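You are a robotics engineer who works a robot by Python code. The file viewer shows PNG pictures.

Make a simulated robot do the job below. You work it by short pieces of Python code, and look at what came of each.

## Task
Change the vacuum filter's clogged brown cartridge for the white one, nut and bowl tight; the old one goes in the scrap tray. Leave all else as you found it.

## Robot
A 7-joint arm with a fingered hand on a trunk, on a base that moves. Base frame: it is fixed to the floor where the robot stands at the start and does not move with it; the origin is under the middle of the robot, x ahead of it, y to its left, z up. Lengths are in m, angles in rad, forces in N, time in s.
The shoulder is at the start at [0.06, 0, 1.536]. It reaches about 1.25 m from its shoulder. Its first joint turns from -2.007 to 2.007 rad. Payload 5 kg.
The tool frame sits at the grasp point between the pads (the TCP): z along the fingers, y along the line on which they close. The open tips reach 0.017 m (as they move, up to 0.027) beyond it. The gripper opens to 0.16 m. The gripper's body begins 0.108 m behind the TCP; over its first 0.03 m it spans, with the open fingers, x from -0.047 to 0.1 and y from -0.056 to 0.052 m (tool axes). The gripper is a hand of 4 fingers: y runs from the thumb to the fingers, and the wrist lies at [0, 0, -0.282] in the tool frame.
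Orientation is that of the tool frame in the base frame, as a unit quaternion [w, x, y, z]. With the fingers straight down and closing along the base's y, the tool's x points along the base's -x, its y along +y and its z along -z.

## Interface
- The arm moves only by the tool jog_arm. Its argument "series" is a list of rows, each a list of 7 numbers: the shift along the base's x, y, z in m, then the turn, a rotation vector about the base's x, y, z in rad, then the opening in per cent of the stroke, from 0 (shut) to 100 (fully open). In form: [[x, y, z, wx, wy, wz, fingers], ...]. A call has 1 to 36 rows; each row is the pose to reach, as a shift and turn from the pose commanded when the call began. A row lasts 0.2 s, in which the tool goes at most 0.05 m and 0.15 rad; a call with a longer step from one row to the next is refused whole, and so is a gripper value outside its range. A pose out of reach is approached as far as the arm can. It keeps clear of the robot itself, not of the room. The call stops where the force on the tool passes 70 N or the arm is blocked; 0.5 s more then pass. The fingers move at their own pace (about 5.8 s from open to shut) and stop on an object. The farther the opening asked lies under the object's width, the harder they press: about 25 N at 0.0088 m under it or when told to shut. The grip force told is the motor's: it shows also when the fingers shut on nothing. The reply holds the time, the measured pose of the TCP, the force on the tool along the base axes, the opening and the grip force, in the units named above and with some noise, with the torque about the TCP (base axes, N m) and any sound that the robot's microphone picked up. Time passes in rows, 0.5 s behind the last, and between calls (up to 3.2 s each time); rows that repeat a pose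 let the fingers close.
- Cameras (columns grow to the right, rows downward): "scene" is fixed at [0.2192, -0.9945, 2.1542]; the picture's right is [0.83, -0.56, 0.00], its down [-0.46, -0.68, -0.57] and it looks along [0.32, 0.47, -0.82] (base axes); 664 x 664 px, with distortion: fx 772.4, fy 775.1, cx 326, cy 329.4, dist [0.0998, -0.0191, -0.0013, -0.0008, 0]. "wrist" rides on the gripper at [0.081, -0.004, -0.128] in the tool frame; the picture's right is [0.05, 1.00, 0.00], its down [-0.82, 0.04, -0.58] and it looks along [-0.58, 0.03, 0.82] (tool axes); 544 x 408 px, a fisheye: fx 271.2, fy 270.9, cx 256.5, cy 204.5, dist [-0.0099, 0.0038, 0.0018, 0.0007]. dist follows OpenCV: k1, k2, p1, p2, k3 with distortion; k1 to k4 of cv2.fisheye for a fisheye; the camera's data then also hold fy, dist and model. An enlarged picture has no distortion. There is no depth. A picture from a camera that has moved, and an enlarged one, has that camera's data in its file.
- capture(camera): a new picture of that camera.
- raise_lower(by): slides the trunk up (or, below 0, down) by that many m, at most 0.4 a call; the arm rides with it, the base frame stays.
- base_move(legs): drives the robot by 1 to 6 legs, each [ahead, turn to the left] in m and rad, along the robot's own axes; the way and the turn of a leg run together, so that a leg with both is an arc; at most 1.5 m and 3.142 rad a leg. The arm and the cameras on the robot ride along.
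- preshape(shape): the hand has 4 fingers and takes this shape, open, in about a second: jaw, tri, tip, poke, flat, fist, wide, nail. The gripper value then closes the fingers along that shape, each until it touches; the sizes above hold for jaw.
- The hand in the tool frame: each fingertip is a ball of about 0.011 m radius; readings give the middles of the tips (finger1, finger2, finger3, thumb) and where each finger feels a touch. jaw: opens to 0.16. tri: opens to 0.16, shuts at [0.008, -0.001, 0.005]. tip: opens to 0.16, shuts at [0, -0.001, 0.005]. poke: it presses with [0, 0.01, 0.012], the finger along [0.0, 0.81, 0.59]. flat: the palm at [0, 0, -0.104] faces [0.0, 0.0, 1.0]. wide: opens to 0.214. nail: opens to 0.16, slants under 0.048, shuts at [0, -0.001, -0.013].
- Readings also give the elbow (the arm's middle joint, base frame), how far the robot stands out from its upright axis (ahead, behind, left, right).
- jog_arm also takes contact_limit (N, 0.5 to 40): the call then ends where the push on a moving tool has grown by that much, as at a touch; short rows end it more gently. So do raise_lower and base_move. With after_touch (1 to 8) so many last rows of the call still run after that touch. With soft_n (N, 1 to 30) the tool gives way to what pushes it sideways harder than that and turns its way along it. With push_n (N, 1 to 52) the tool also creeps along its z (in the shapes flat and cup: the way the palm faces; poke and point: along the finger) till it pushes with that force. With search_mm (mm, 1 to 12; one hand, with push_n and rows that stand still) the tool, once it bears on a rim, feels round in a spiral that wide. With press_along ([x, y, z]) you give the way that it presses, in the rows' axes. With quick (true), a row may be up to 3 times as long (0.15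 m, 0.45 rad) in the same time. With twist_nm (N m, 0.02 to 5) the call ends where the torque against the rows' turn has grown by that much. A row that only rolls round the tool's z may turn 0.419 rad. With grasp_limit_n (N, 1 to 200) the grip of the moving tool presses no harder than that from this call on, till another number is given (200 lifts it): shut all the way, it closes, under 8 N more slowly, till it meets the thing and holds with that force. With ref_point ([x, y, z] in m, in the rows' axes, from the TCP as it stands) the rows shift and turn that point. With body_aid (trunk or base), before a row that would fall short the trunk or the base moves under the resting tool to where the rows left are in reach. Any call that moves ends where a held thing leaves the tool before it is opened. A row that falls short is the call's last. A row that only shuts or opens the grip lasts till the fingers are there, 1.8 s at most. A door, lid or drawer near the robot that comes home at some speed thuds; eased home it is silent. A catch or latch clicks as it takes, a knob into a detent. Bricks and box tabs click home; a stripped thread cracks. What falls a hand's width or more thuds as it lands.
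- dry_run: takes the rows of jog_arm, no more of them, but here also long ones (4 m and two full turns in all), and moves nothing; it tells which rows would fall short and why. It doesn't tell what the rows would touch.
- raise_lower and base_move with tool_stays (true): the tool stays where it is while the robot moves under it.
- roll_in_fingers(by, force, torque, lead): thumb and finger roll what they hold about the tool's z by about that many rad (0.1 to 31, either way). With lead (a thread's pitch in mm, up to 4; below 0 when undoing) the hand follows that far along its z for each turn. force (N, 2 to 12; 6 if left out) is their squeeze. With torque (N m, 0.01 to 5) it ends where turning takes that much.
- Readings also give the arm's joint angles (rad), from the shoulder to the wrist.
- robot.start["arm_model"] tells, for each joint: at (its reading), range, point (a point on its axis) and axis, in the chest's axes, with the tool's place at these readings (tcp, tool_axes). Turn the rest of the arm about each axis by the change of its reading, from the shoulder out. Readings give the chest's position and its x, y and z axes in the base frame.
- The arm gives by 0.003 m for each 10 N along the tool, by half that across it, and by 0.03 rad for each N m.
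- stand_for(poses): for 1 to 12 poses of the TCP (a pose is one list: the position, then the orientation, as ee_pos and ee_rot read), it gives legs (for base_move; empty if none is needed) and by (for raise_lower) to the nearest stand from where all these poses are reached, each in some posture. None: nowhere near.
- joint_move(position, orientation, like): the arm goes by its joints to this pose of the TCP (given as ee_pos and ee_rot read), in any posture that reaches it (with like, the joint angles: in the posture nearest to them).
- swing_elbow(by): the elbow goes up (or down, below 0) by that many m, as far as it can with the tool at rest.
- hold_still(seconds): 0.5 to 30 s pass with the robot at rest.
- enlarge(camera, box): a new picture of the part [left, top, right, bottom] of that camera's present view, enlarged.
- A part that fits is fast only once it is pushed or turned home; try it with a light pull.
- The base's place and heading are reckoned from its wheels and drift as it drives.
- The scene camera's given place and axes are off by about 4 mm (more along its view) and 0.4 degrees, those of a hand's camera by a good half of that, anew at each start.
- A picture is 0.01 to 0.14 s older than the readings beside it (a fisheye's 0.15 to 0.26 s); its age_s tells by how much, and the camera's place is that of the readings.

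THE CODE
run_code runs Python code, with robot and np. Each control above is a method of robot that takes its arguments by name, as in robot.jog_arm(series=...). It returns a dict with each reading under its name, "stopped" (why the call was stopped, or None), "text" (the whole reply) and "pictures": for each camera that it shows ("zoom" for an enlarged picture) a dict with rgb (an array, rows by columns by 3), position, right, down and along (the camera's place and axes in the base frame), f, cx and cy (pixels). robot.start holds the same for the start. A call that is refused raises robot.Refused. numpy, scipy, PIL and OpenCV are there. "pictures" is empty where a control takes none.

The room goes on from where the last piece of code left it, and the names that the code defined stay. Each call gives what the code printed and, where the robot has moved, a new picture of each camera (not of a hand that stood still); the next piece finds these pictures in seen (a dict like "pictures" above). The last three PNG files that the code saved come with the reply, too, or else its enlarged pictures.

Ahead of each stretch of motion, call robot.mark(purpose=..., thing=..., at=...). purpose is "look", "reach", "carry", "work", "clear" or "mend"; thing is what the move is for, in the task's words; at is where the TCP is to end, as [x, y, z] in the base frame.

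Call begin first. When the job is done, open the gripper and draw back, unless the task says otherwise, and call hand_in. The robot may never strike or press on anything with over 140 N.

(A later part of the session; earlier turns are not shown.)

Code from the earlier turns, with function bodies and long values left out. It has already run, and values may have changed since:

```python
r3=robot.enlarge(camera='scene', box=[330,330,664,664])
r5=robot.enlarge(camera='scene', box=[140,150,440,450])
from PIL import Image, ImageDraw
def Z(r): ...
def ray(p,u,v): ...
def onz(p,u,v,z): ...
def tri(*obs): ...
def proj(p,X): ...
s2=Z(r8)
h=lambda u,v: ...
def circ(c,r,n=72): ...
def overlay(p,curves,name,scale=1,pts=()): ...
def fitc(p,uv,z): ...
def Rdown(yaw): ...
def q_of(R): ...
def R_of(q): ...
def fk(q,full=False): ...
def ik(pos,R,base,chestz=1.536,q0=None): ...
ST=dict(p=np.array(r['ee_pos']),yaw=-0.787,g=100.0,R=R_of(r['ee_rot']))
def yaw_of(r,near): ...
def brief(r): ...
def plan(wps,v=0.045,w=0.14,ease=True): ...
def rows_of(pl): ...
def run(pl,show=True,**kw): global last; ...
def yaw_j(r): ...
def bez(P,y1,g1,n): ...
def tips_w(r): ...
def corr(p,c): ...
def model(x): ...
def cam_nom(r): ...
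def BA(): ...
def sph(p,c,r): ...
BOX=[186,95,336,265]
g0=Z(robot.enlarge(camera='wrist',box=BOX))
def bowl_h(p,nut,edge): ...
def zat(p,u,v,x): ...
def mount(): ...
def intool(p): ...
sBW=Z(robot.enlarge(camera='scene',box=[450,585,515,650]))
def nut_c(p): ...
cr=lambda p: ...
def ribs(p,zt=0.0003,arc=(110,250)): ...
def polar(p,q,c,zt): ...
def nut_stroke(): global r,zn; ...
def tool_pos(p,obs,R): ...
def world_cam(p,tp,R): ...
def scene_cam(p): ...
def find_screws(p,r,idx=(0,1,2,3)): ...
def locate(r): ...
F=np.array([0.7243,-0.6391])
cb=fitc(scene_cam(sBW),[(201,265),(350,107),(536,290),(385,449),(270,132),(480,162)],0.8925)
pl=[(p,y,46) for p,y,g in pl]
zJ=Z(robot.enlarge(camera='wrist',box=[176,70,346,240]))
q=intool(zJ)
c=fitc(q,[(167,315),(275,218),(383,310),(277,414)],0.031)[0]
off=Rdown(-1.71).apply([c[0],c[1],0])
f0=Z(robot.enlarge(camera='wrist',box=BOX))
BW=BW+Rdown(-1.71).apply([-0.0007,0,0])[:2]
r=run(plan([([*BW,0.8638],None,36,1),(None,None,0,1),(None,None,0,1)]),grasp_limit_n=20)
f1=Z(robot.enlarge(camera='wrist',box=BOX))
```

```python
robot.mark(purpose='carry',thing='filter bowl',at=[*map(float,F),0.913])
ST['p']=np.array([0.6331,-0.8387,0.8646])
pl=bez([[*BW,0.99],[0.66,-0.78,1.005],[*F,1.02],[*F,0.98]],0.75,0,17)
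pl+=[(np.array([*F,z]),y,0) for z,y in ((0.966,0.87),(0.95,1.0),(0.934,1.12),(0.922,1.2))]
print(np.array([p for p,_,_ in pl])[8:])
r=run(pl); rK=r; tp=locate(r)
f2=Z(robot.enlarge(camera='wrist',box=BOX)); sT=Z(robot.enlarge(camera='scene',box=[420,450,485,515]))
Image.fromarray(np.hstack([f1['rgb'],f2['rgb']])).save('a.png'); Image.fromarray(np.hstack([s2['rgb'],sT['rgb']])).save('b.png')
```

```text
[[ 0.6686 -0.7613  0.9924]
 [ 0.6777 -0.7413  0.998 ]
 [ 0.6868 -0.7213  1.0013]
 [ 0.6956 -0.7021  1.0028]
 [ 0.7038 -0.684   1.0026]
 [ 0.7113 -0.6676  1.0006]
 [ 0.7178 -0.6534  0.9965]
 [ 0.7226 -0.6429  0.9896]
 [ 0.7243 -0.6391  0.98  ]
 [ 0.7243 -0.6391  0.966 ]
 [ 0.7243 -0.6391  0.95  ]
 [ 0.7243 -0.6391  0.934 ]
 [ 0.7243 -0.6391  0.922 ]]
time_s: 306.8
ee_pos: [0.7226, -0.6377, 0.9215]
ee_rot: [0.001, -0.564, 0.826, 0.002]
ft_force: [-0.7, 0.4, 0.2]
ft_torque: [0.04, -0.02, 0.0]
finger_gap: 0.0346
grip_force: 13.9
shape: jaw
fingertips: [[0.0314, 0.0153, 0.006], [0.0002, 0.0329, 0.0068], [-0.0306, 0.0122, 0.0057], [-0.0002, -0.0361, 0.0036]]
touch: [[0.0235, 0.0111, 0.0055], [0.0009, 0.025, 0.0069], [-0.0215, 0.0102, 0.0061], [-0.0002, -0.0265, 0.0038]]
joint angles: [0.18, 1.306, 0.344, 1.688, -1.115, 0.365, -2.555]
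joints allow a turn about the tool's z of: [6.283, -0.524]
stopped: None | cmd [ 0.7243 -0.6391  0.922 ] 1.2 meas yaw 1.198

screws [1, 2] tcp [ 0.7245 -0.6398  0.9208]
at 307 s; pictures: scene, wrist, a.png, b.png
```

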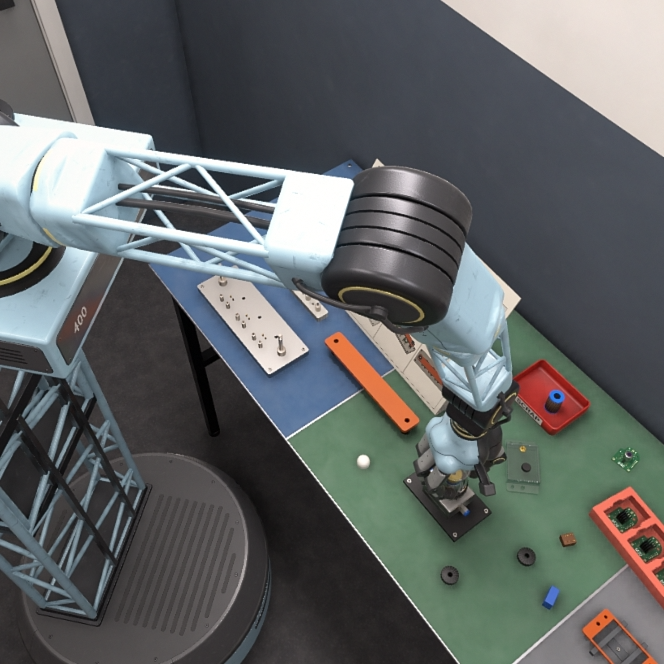

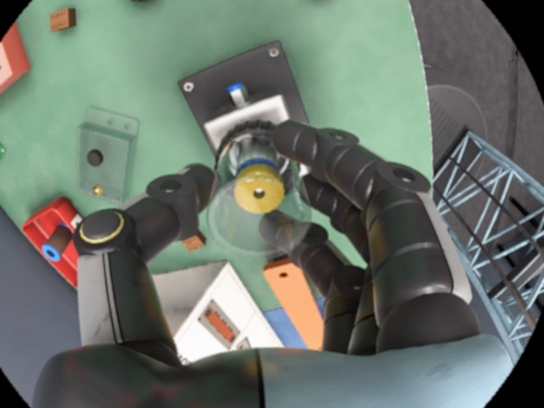

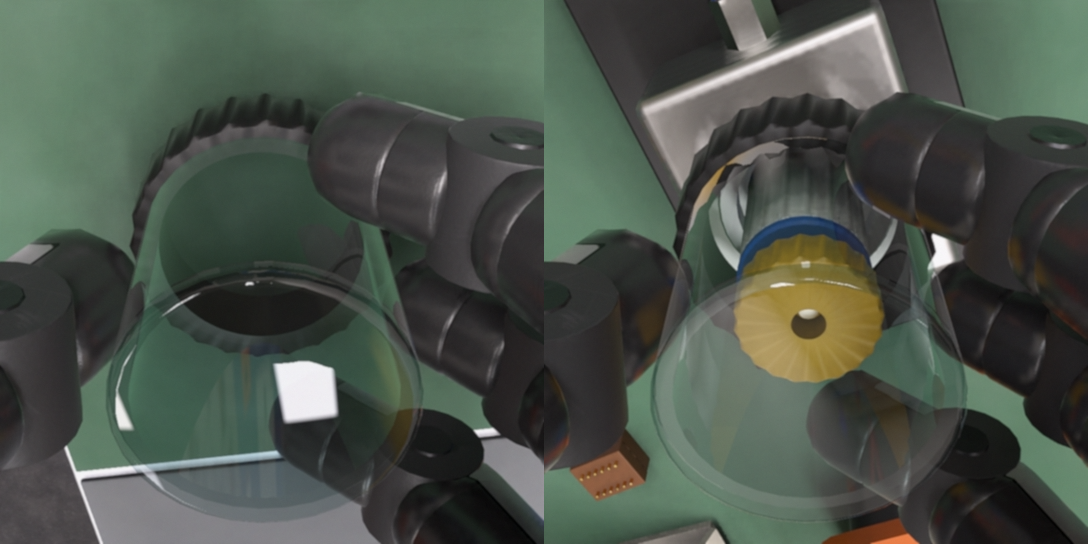

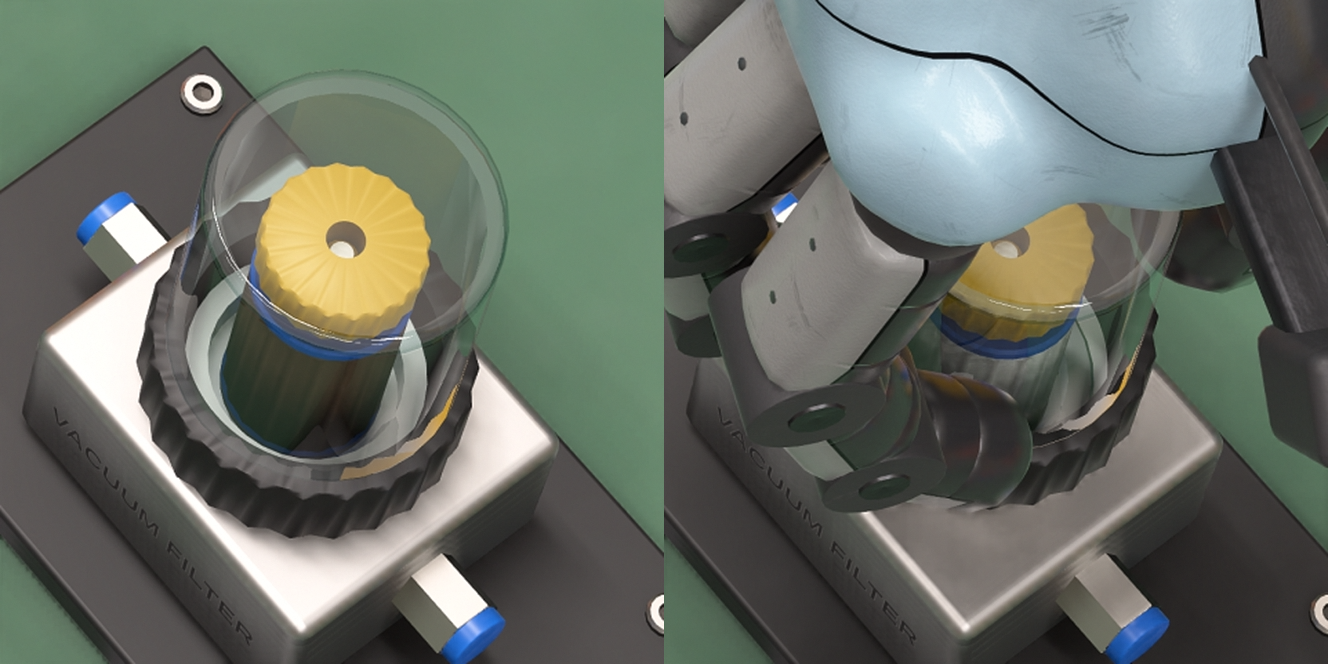

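```python
q=intool(f2); n=onz(q,265,324,-0.001); cb=fitc(q,[(106,393),(264,521),(423,393),(264,278)],-0.029)[0]; print(n,cb)
off=Rdown(1.2).apply([n[0]-cb[0],n[1]-cb[1],0]); print(off)
ST['p']=np.array([*F,0.9213])-0.7*off
r=run(plan([([*F,0.918],None,0,1),([*F,0.906],None,0,8)]),contact_limit=4); tp=locate(r)
f3=Z(robot.enlarge(camera='wrist',box=BOX)); sU=Z(robot.enlarge(camera='scene',box=[420,450,485,515]))
Image.fromarray(np.hstack([g0['rgb'],f3['rgb']])).save('a.png'); Image.fromarray(np.hstack([s2['rgb'],sU['rgb']])).save('b.png')
```

```text
[-0.001   0.0006 -0.001 ] [0.0002 0.0002]
[0.0001 0.0013 0.    ]
time_s: 308.4
ee_pos: [0.7234, -0.6385, 0.9136]
ee_rot: [0.0, -0.564, 0.826, 0.003]
ft_force: [-1.2, -1.0, -2.1]
ft_torque: [0.04, 0.05, 0.01]
finger_gap: 0.034
grip_force: 16.3
shape: jaw
fingertips: [[0.0314, 0.0153, 0.006], [0.0002, 0.0329, 0.0068], [-0.0306, 0.0122, 0.0057], [-0.0003, -0.0367, 0.0037]]
touch: [[0.0231, 0.0125, 0.0056], [0.001, 0.0245, 0.0063], [-0.0222, 0.0103, 0.006], [0.0005, -0.0259, 0.0042]]
joint angles: [0.175, 1.319, 0.339, 1.677, -1.117, 0.361, -2.55]
joints allow a turn about the tool's z of: [6.283, -0.524]
stopped in row 5: the force on the tool changed by as much as was asked; the commanded pose now lies on the row's line, as far along as the tool got
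stopped: stopped in row 5: the force on the tool changed by as much as was asked; the commanded pose now lies on the row's line, as far along as the tool got | cmd [ 0.7234 -0.6385  0.9136] 1.198 meas yaw 1.198

screws [0, 1, 2] tcp [ 0.7254 -0.6394  0.9194]
at 308 s; pictures: scene, wrist, a.png, b.png
```

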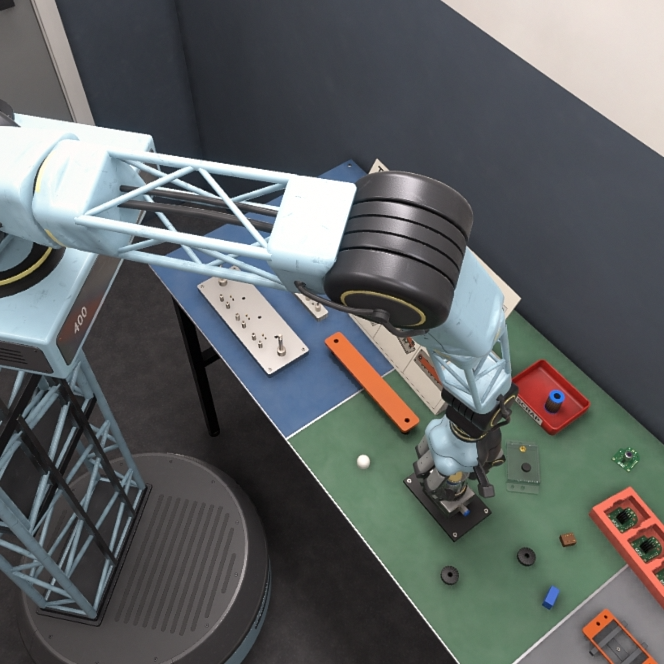

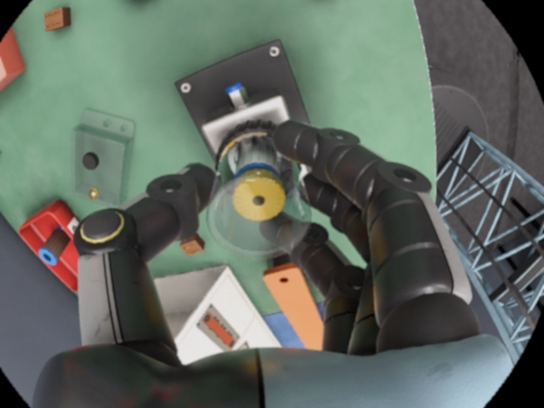

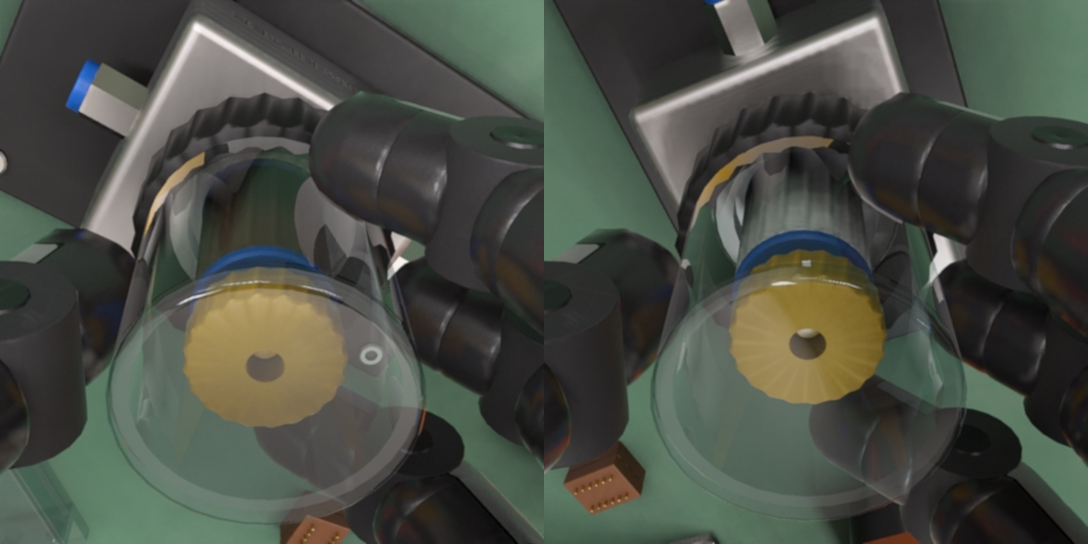

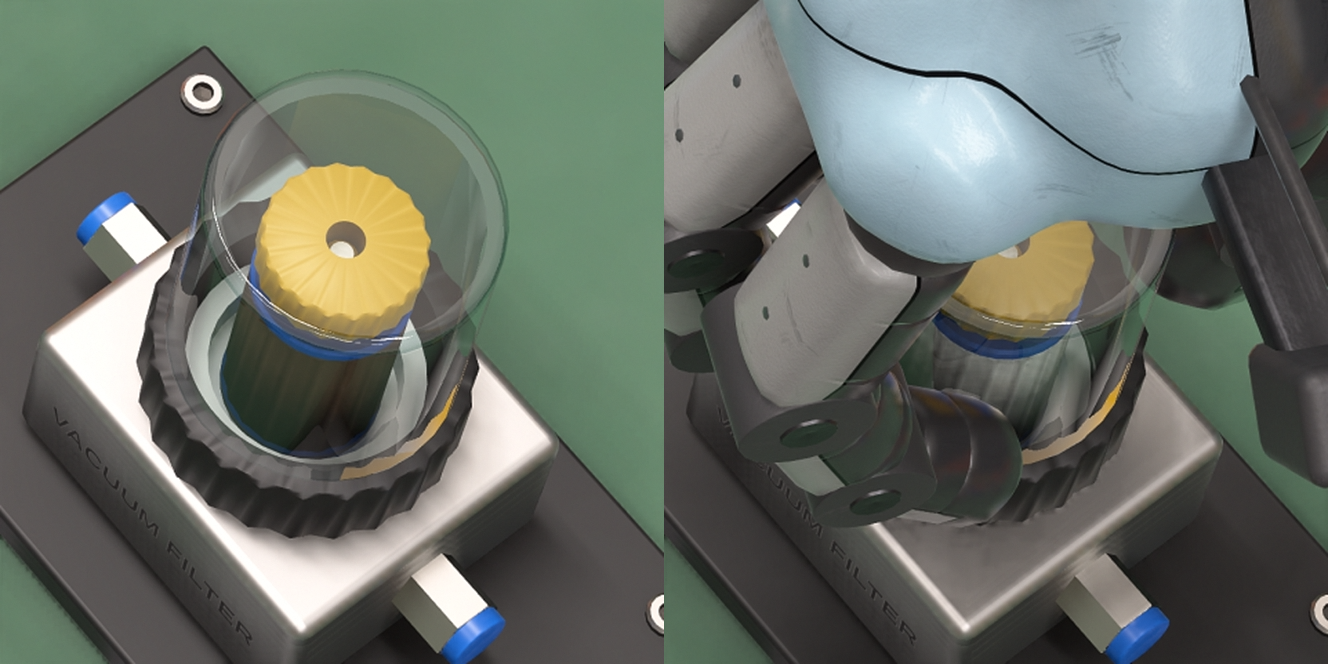

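```python
robot.mark(purpose='work',thing='filter bowl',at=[*map(float,F),0.906])
ST['p']=np.array([0.7246,-0.6389,0.9132]); ST['yaw']=1.2
r=run(plan([([*F,0.9118],0.95,0,2),([*F,0.9097],-5.6,0,18)]),twist_nm=0.35,grasp_limit_n=25)
f4=Z(robot.enlarge(camera='wrist',box=BOX)); sV=Z(robot.enlarge(camera='scene',box=[420,450,485,515]))
Image.fromarray(np.hstack([f3['rgb'],f4['rgb']])).save('a.png'); Image.fromarray(np.hstack([sU['rgb'],sV['rgb']])).save('b.png')
```

```text
time_s: 313.1
ee_pos: [0.7239, -0.6401, 0.911]
ee_rot: [0.001, -0.335, 0.942, 0.002]
ft_force: [1.8, 2.8, 0.8]
ft_torque: [0.1, 0.07, 0.0]
finger_gap: 0.033
grip_force: 21.5
shape: jaw
fingertips: [[0.0314, 0.0153, 0.006], [0.0002, 0.0329, 0.0068], [-0.0306, 0.0122, 0.0057], [0.0002, -0.0348, 0.0041]]
touch: [[0.0232, 0.0107, 0.0057], [0.0014, 0.0262, 0.0061], [-0.0229, 0.0101, 0.006], [-0.0007, -0.0251, 0.0042]]
joint angles: [-0.545, 1.405, -0.555, 1.672, 1.419, 0.559, 2.293]
joints allow a turn about the tool's z of: [0.698, -6.283]
stopped: None | cmd [ 0.7243 -0.6391  0.9097] -5.6 meas yaw -5.6
at 313 s; pictures: scene, wrist, a.png, b.png
```

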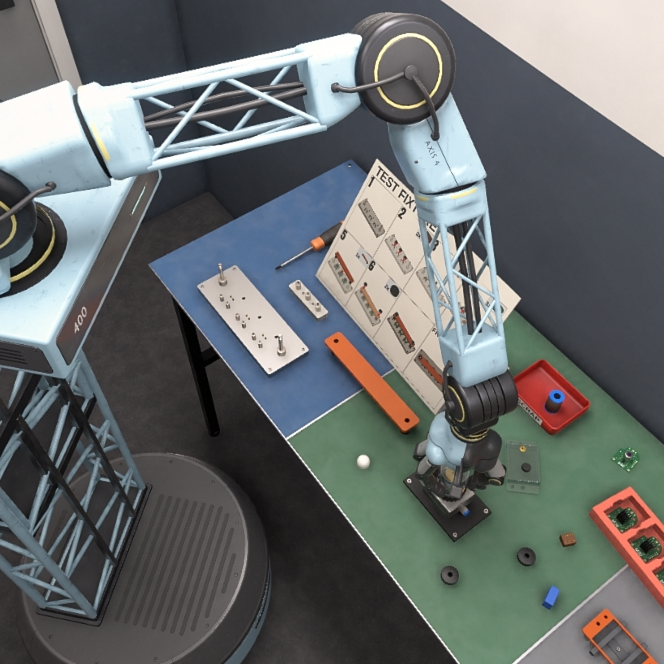

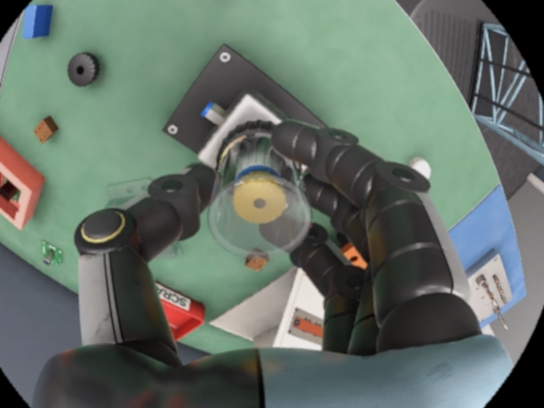

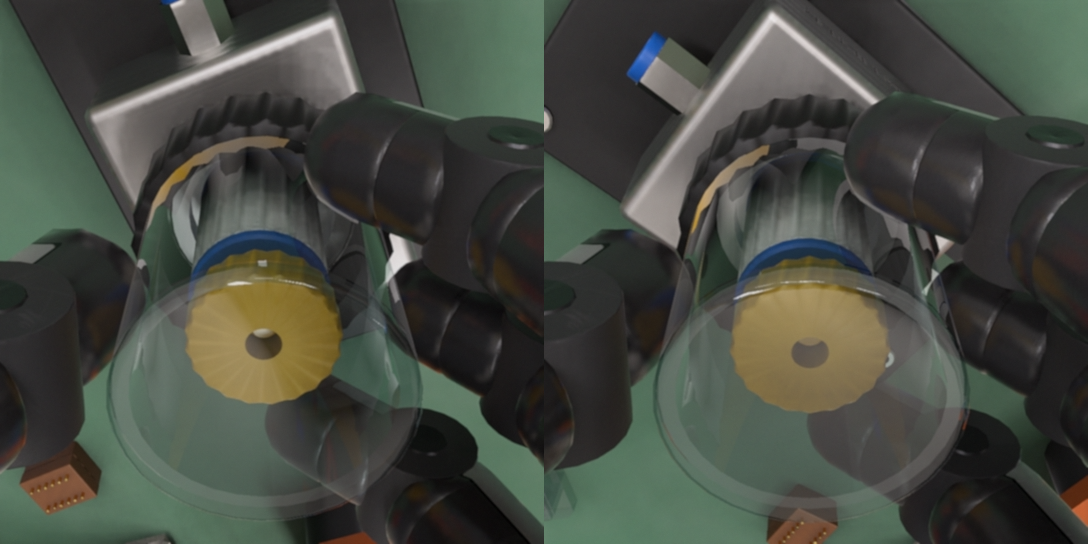

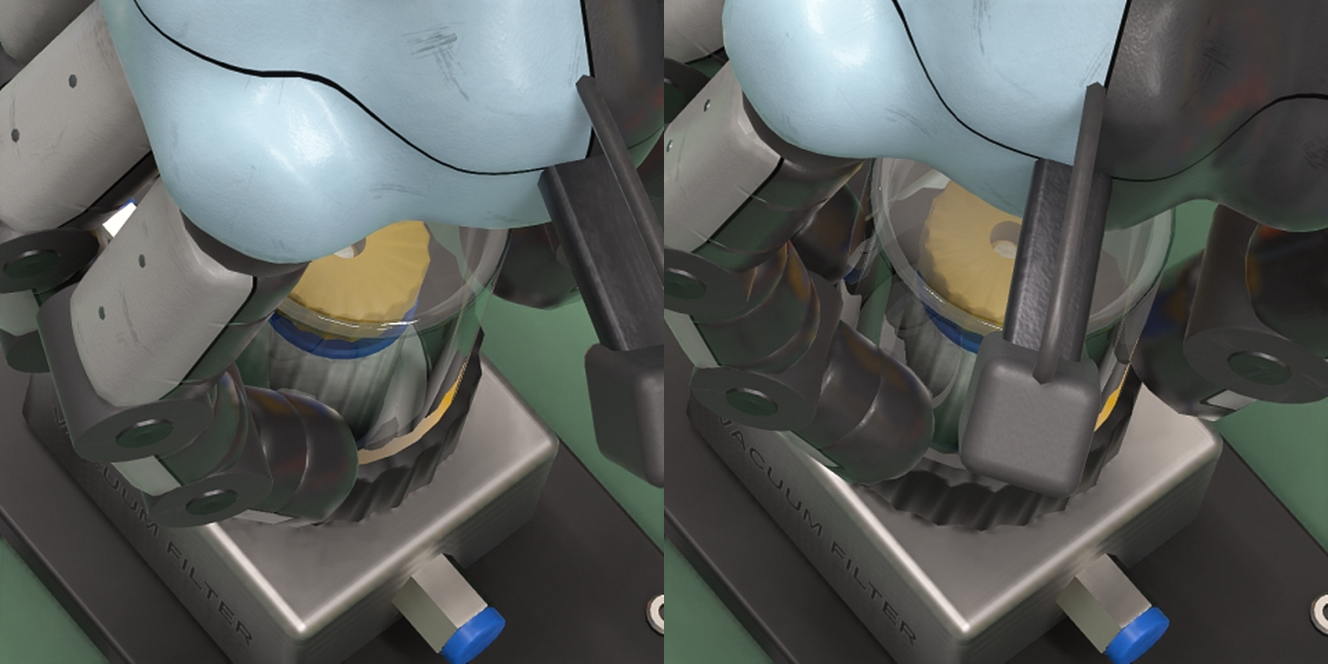

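```python
zb=0.9098
for i in range(2):
    r=run(plan([(None,None,39,1),(None,None,39,1)]),show=False); assert r['finger_gap']>0.057
    r=run(plan([([*F,zb],1.2,39,17),(None,None,0,1),(None,None,0,1)]),show=False); print('grip',r['grip_force'],r['ee_pos'],r['ft_force'])
    assert r['grip_force']>15
    if i==0: pl=plan([([*F,zb-0.0022],-5.6,0,17)])
    else: pl=plan([([*F,zb-0.0014],-3.2,0,11),([*F,zb-0.0022],-5.6,0,20)])
    zb-=0.0022
    r=run(pl,twist_nm=0.5,show=False); print('end',r['ee_pos'],r['ft_force'],r['ft_torque'],r['stopped'])
    if r['stopped'] or abs(r['ft_torque'][2])>0.25: break
brief(r)
f5=Z(robot.enlarge(camera='wrist',box=BOX)); sW=Z(robot.enlarge(camera='scene',box=[420,450,485,515]))
Image.fromarray(np.hstack([g0['rgb'],f5['rgb']])).save('a.png'); Image.fromarray(np.hstack([s2['rgb'],sW['rgb']])).save('b.png')
```

```text
grip 22.1 [0.7227, -0.6393, 0.9086] [-0.7, -0.3, 0.1]
end [0.7234, -0.6386, 0.9077] [0.0, -0.4, 0.5] [0.06, 0.09, 0.0] None
grip 25.1 [0.7234, -0.6376, 0.9065] [-0.8, 1.2, -0.1]
end [0.7238, -0.6378, 0.9056] [-0.6, -1.2, 0.0] [-0.04, 0.03, 0.16] stopped in row 20: the torque grew by the amount asked; the commanded pose is now the measured one
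time_s: 340.4
ee_pos: [0.7238, -0.6378, 0.9056]
ee_rot: [0.001, 0.861, -0.508, -0.002]
ft_force: [-0.6, -1.2, 0.0]
ft_torque: [-0.04, 0.03, 0.16]
finger_gap: 0.0312
grip_force: 25.4
shape: jaw
fingertips: [[0.0299, 0.0133, 0.0058], [-0.0001, 0.032, 0.006], [-0.03, 0.0109, 0.0057], [-0.0003, -0.0348, 0.0042]]
touch: [[0.0245, 0.0091, 0.0056], [0.0005, 0.0241, 0.006], [-0.0238, 0.0067, 0.0064], [-0.0014, -0.0253, 0.0036]]
joint angles: [-0.307, 1.316, -0.251, 1.663, 0.951, 0.3, 1.159]
joints allow a turn about the tool's z of: [2.094, -5.934]
stopped in row 20: the torque grew by the amount asked; the commanded pose is now the measured one
stopped: stopped in row 20: the torque grew by the amount asked; the commanded pose is now the measured one | cmd [ 0.7238 -0.6378  0.9056] -4.208 meas yaw -4.208
at 340 s; pictures: scene, wrist, a.png, b.png
```

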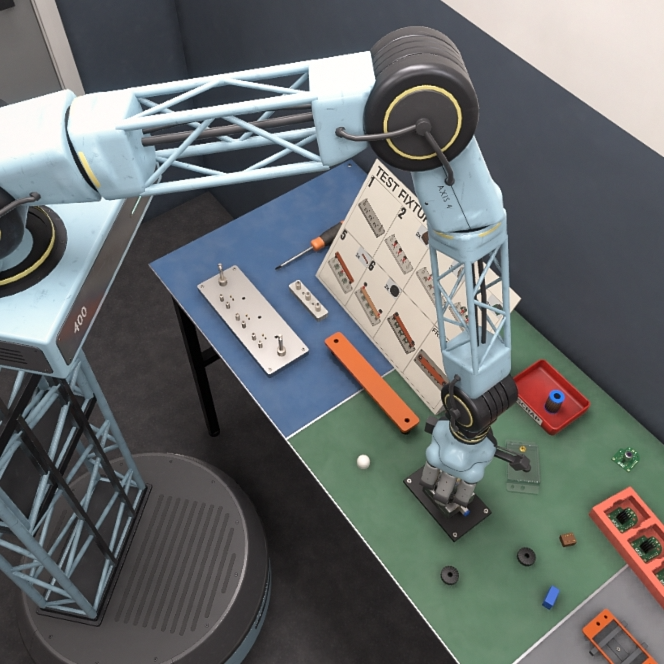

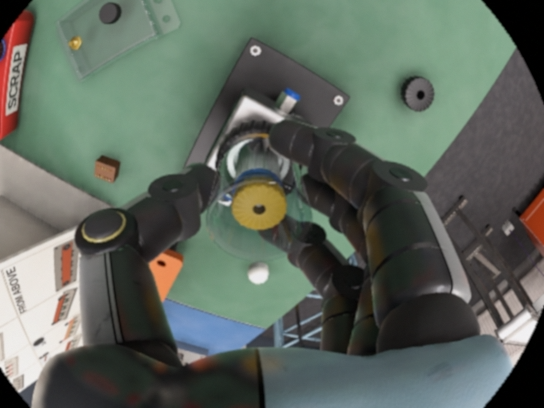

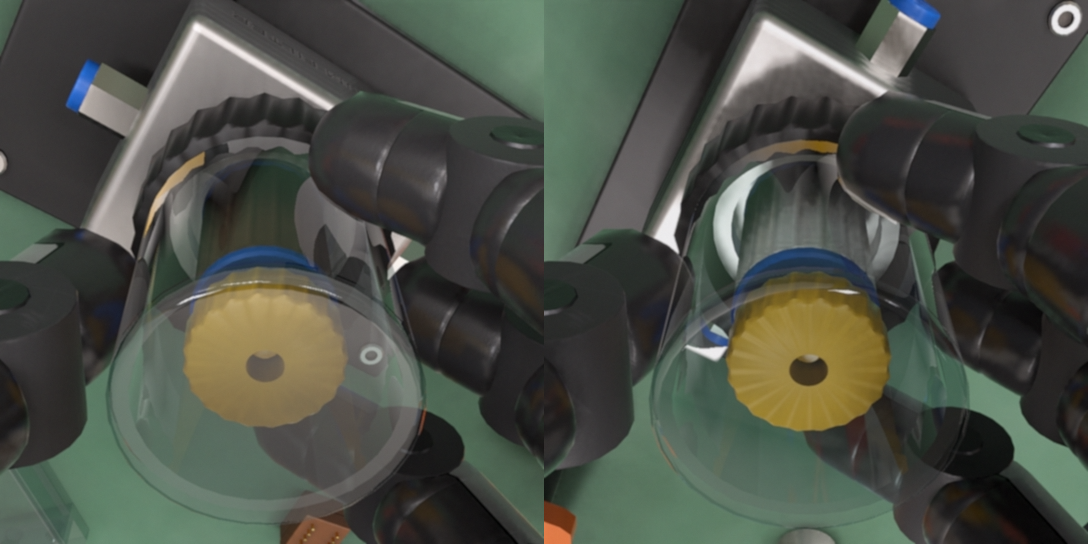

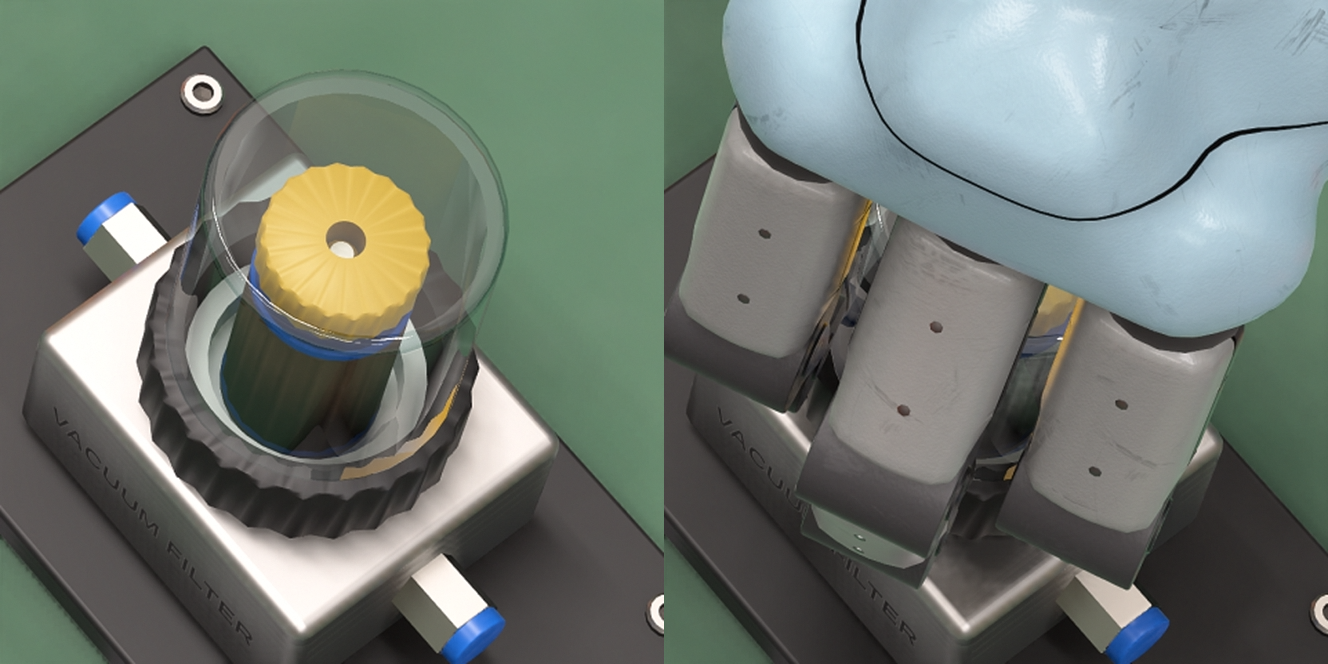

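```python
RB=[216,105,300,170]
a=Z(robot.enlarge(camera='wrist',box=RB)); y0=ST['yaw']
r=run(plan([(None,y0-0.3,0,10)]),twist_nm=0.5)
b=Z(robot.enlarge(camera='wrist',box=RB)); sX=Z(robot.enlarge(camera='scene',box=[420,450,485,515]))
Image.fromarray(np.hstack([a['rgb'],b['rgb']])).save('a.png'); Image.fromarray(np.hstack([sW['rgb'],sX['rgb']])).save('b.png')
```

```text
time_s: 341.6
ee_pos: [0.724, -0.638, 0.9055]
ee_rot: [0.002, 0.85, -0.527, -0.006]
ft_force: [-0.9, -0.5, -0.1]
ft_torque: [0.04, 0.07, 0.29]
finger_gap: 0.0311
grip_force: 24.7
shape: jaw
fingertips: [[0.0299, 0.0133, 0.0058], [-0.0001, 0.032, 0.006], [-0.0305, 0.0125, 0.0076], [-0.0006, -0.0343, 0.0046]]
touch: [[0.0245, 0.0082, 0.0058], [-0.0007, 0.0242, 0.0056], [-0.023, 0.0081, 0.0063], [0.0005, -0.0252, 0.0044]]
joint angles: [-0.321, 1.319, -0.267, 1.66, 0.963, 0.314, 1.204]
joints allow a turn about the tool's z of: [1.92, -5.934]
stopped in row 4: the torque grew by the amount asked; the commanded pose is now the measured one
stopped: stopped in row 4: the torque grew by the amount asked; the commanded pose is now the measured one | cmd [ 0.724  -0.638   0.9055] -4.252 meas yaw -4.252
at 342 s; pictures: scene, wrist, a.png, b.png
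```

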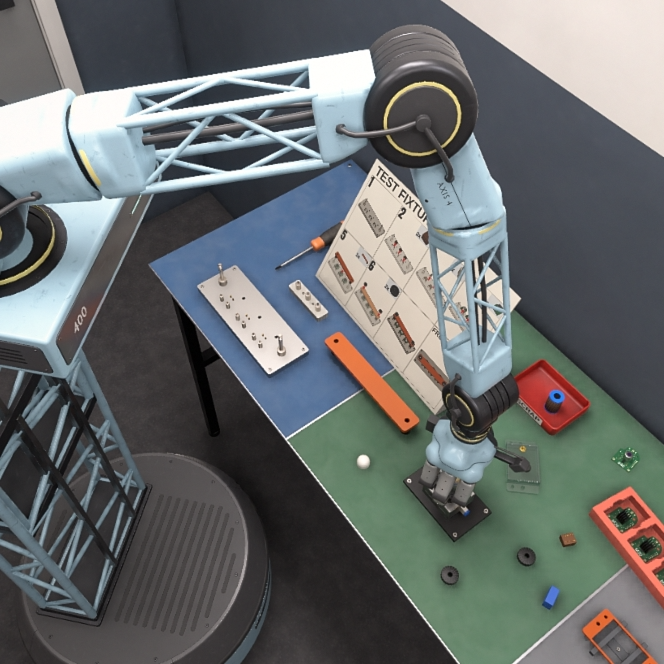

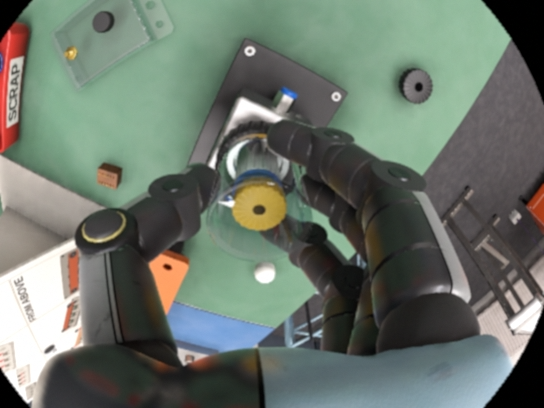

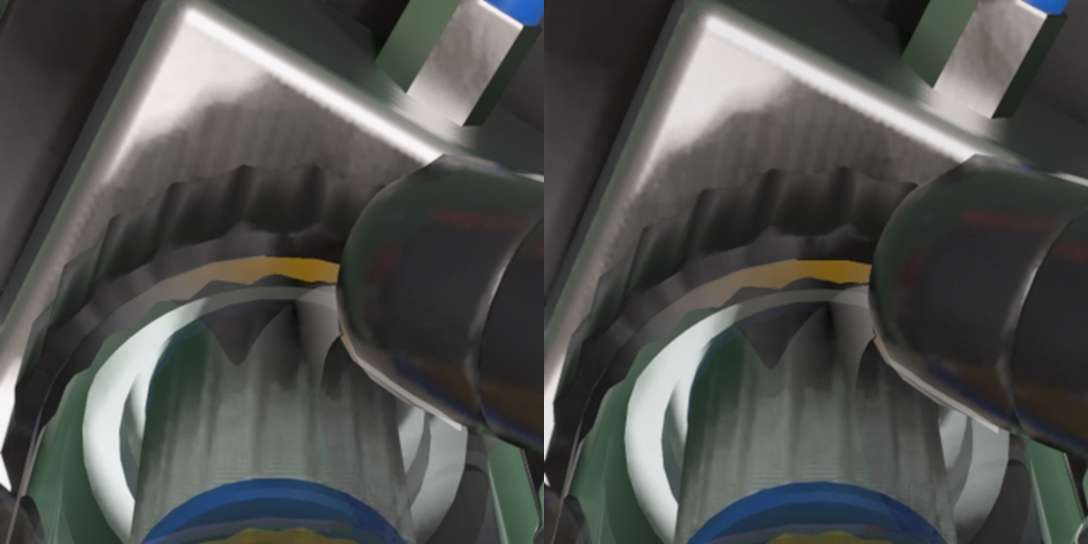

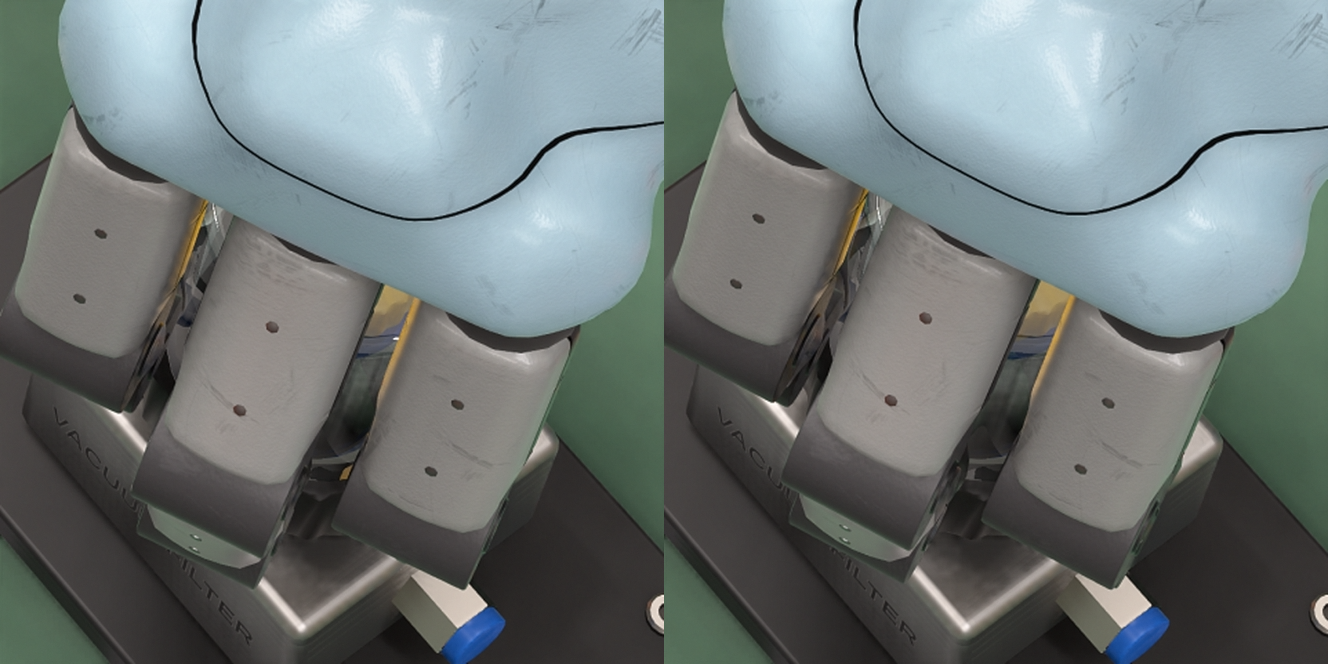

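```python
END=[0.58,-0.50,1.12]
robot.mark(purpose='clear',thing='filter bowl',at=END)
r=run(plan([(None,None,42,1),(None,None,42,1)]),show=False); assert r['finger_gap']>0.06
pl=plan([([*F,0.935],ST['yaw']+0.05,47,1),([*F,0.975],ST['yaw']+0.15,52,1)])
sv=dict(ST); ST.update(p=pl[-1][0],yaw=pl[-1][1],g=52.); pl+=bez([[*F,1.08],END],-3.3,75,7); ST.update(sv)
r=run(pl)
sY=Z(robot.enlarge(camera='scene',box=[420,450,485,515])); sZ=Z(robot.enlarge(camera='scene',box=[330,330,664,664])); sZ2=Z(robot.enlarge(camera='scene',box=[140,150,440,450]))
Image.fromarray(np.hstack([s2['rgb'],sY['rgb']])).save('a.png'); Image.fromarray(np.hstack([Z(r3)['rgb'],sZ['rgb']])).save('b.png'); Image.fromarray(np.hstack([Z(r5)['rgb'],sZ2['rgb']])).save('c.png')
```

```text
time_s: 346.3
ee_pos: [0.5787, -0.502, 1.1198]
ee_rot: [0.005, 0.997, -0.081, -0.001]
ft_force: [-0.2, -0.2, 0.7]
ft_torque: [-0.01, -0.01, 0.01]
finger_gap: 0.1116
grip_force: 0.0
shape: jaw
fingertips: [[0.03, 0.0692, 0.0074], [-0.0002, 0.0687, 0.0063], [-0.0307, 0.0688, 0.0066], [-0.0004, -0.0702, 0.0045]]
joint angles: [-0.155, 0.771, -0.01, 2.374, 0.56, -0.007, 0.536]
joints allow a turn about the tool's z of: [4.712, -6.283]
stopped: None | cmd [ 0.58 -0.5   1.12] -3.3 meas yaw -3.304
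at 346 s; pictures: scene, wrist, a.png, b.png, c.png
```

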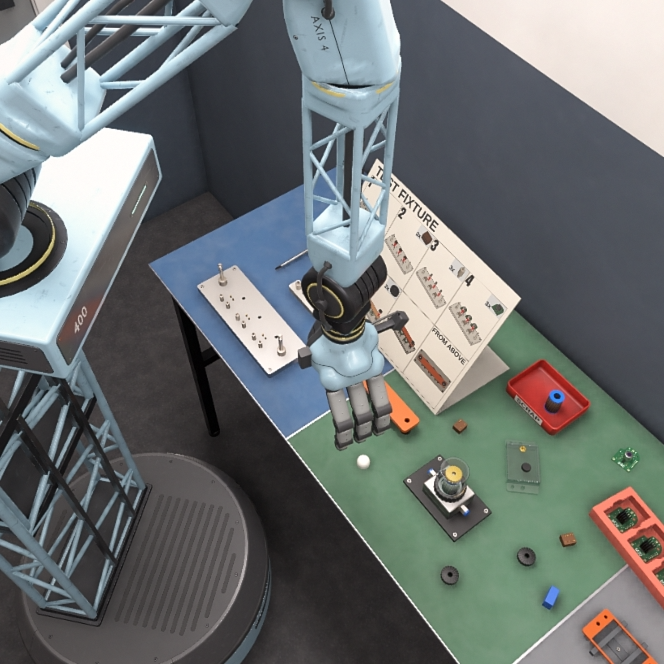

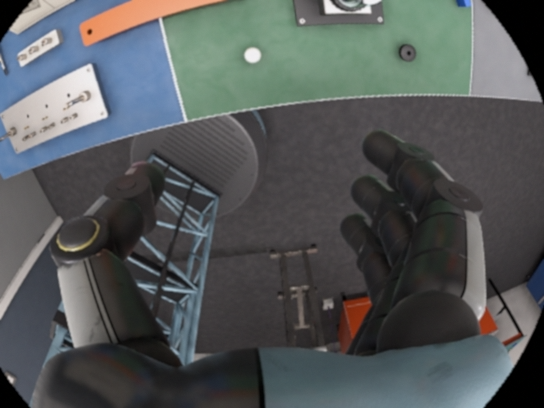

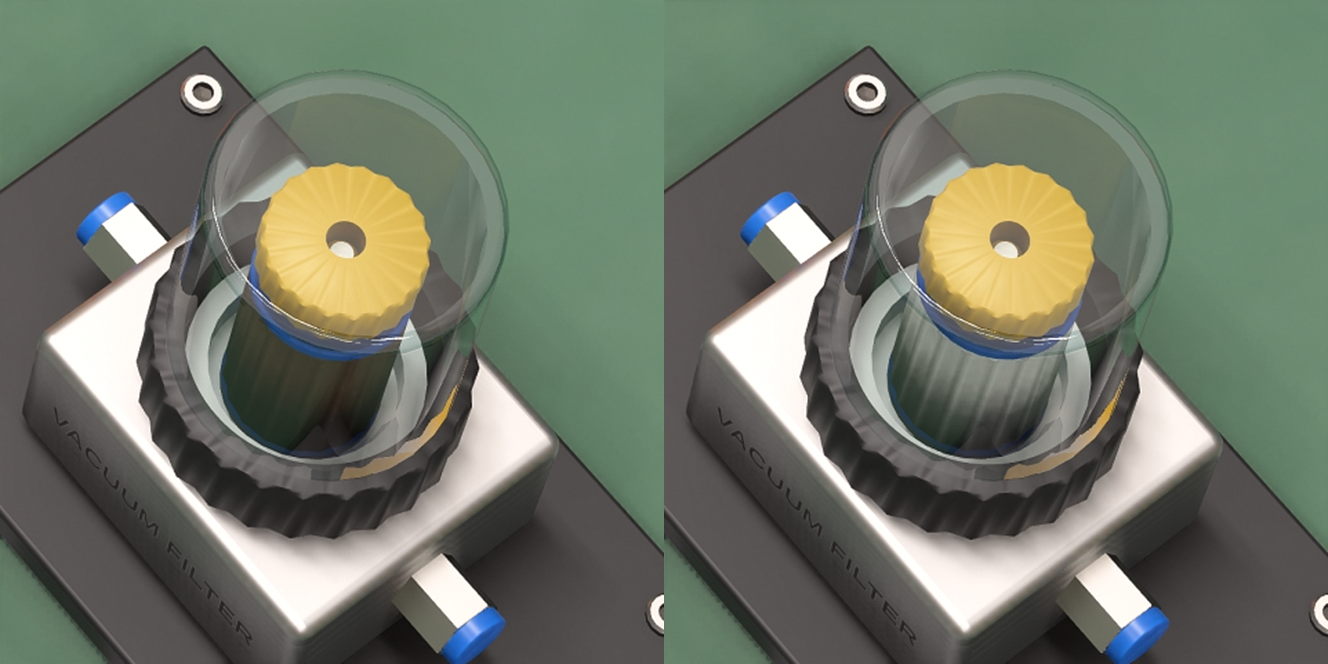

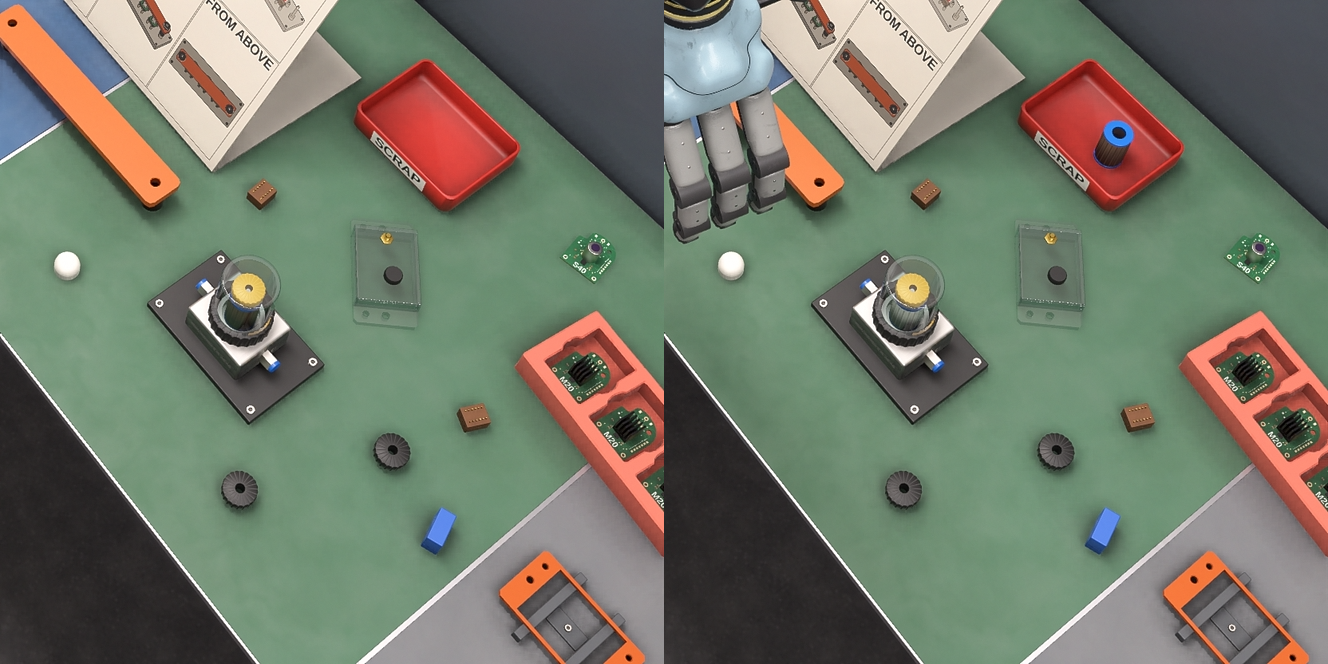

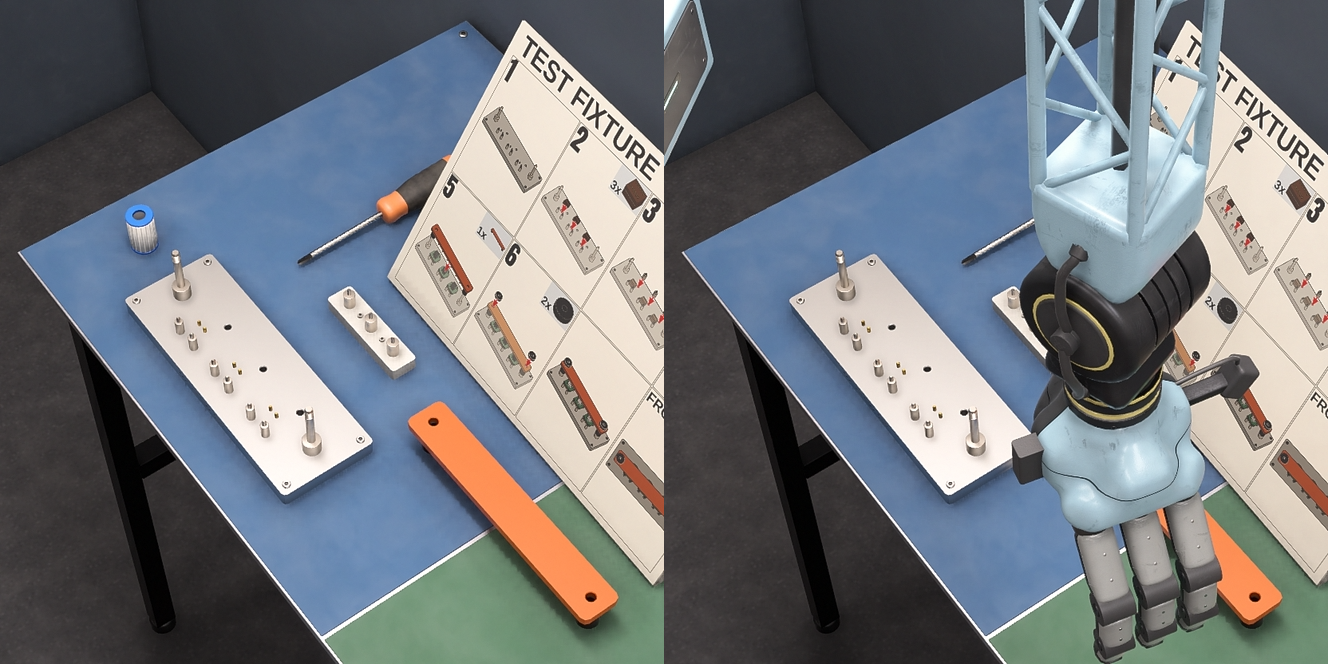

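Request:
hand_in()

```text
Handed in.
```

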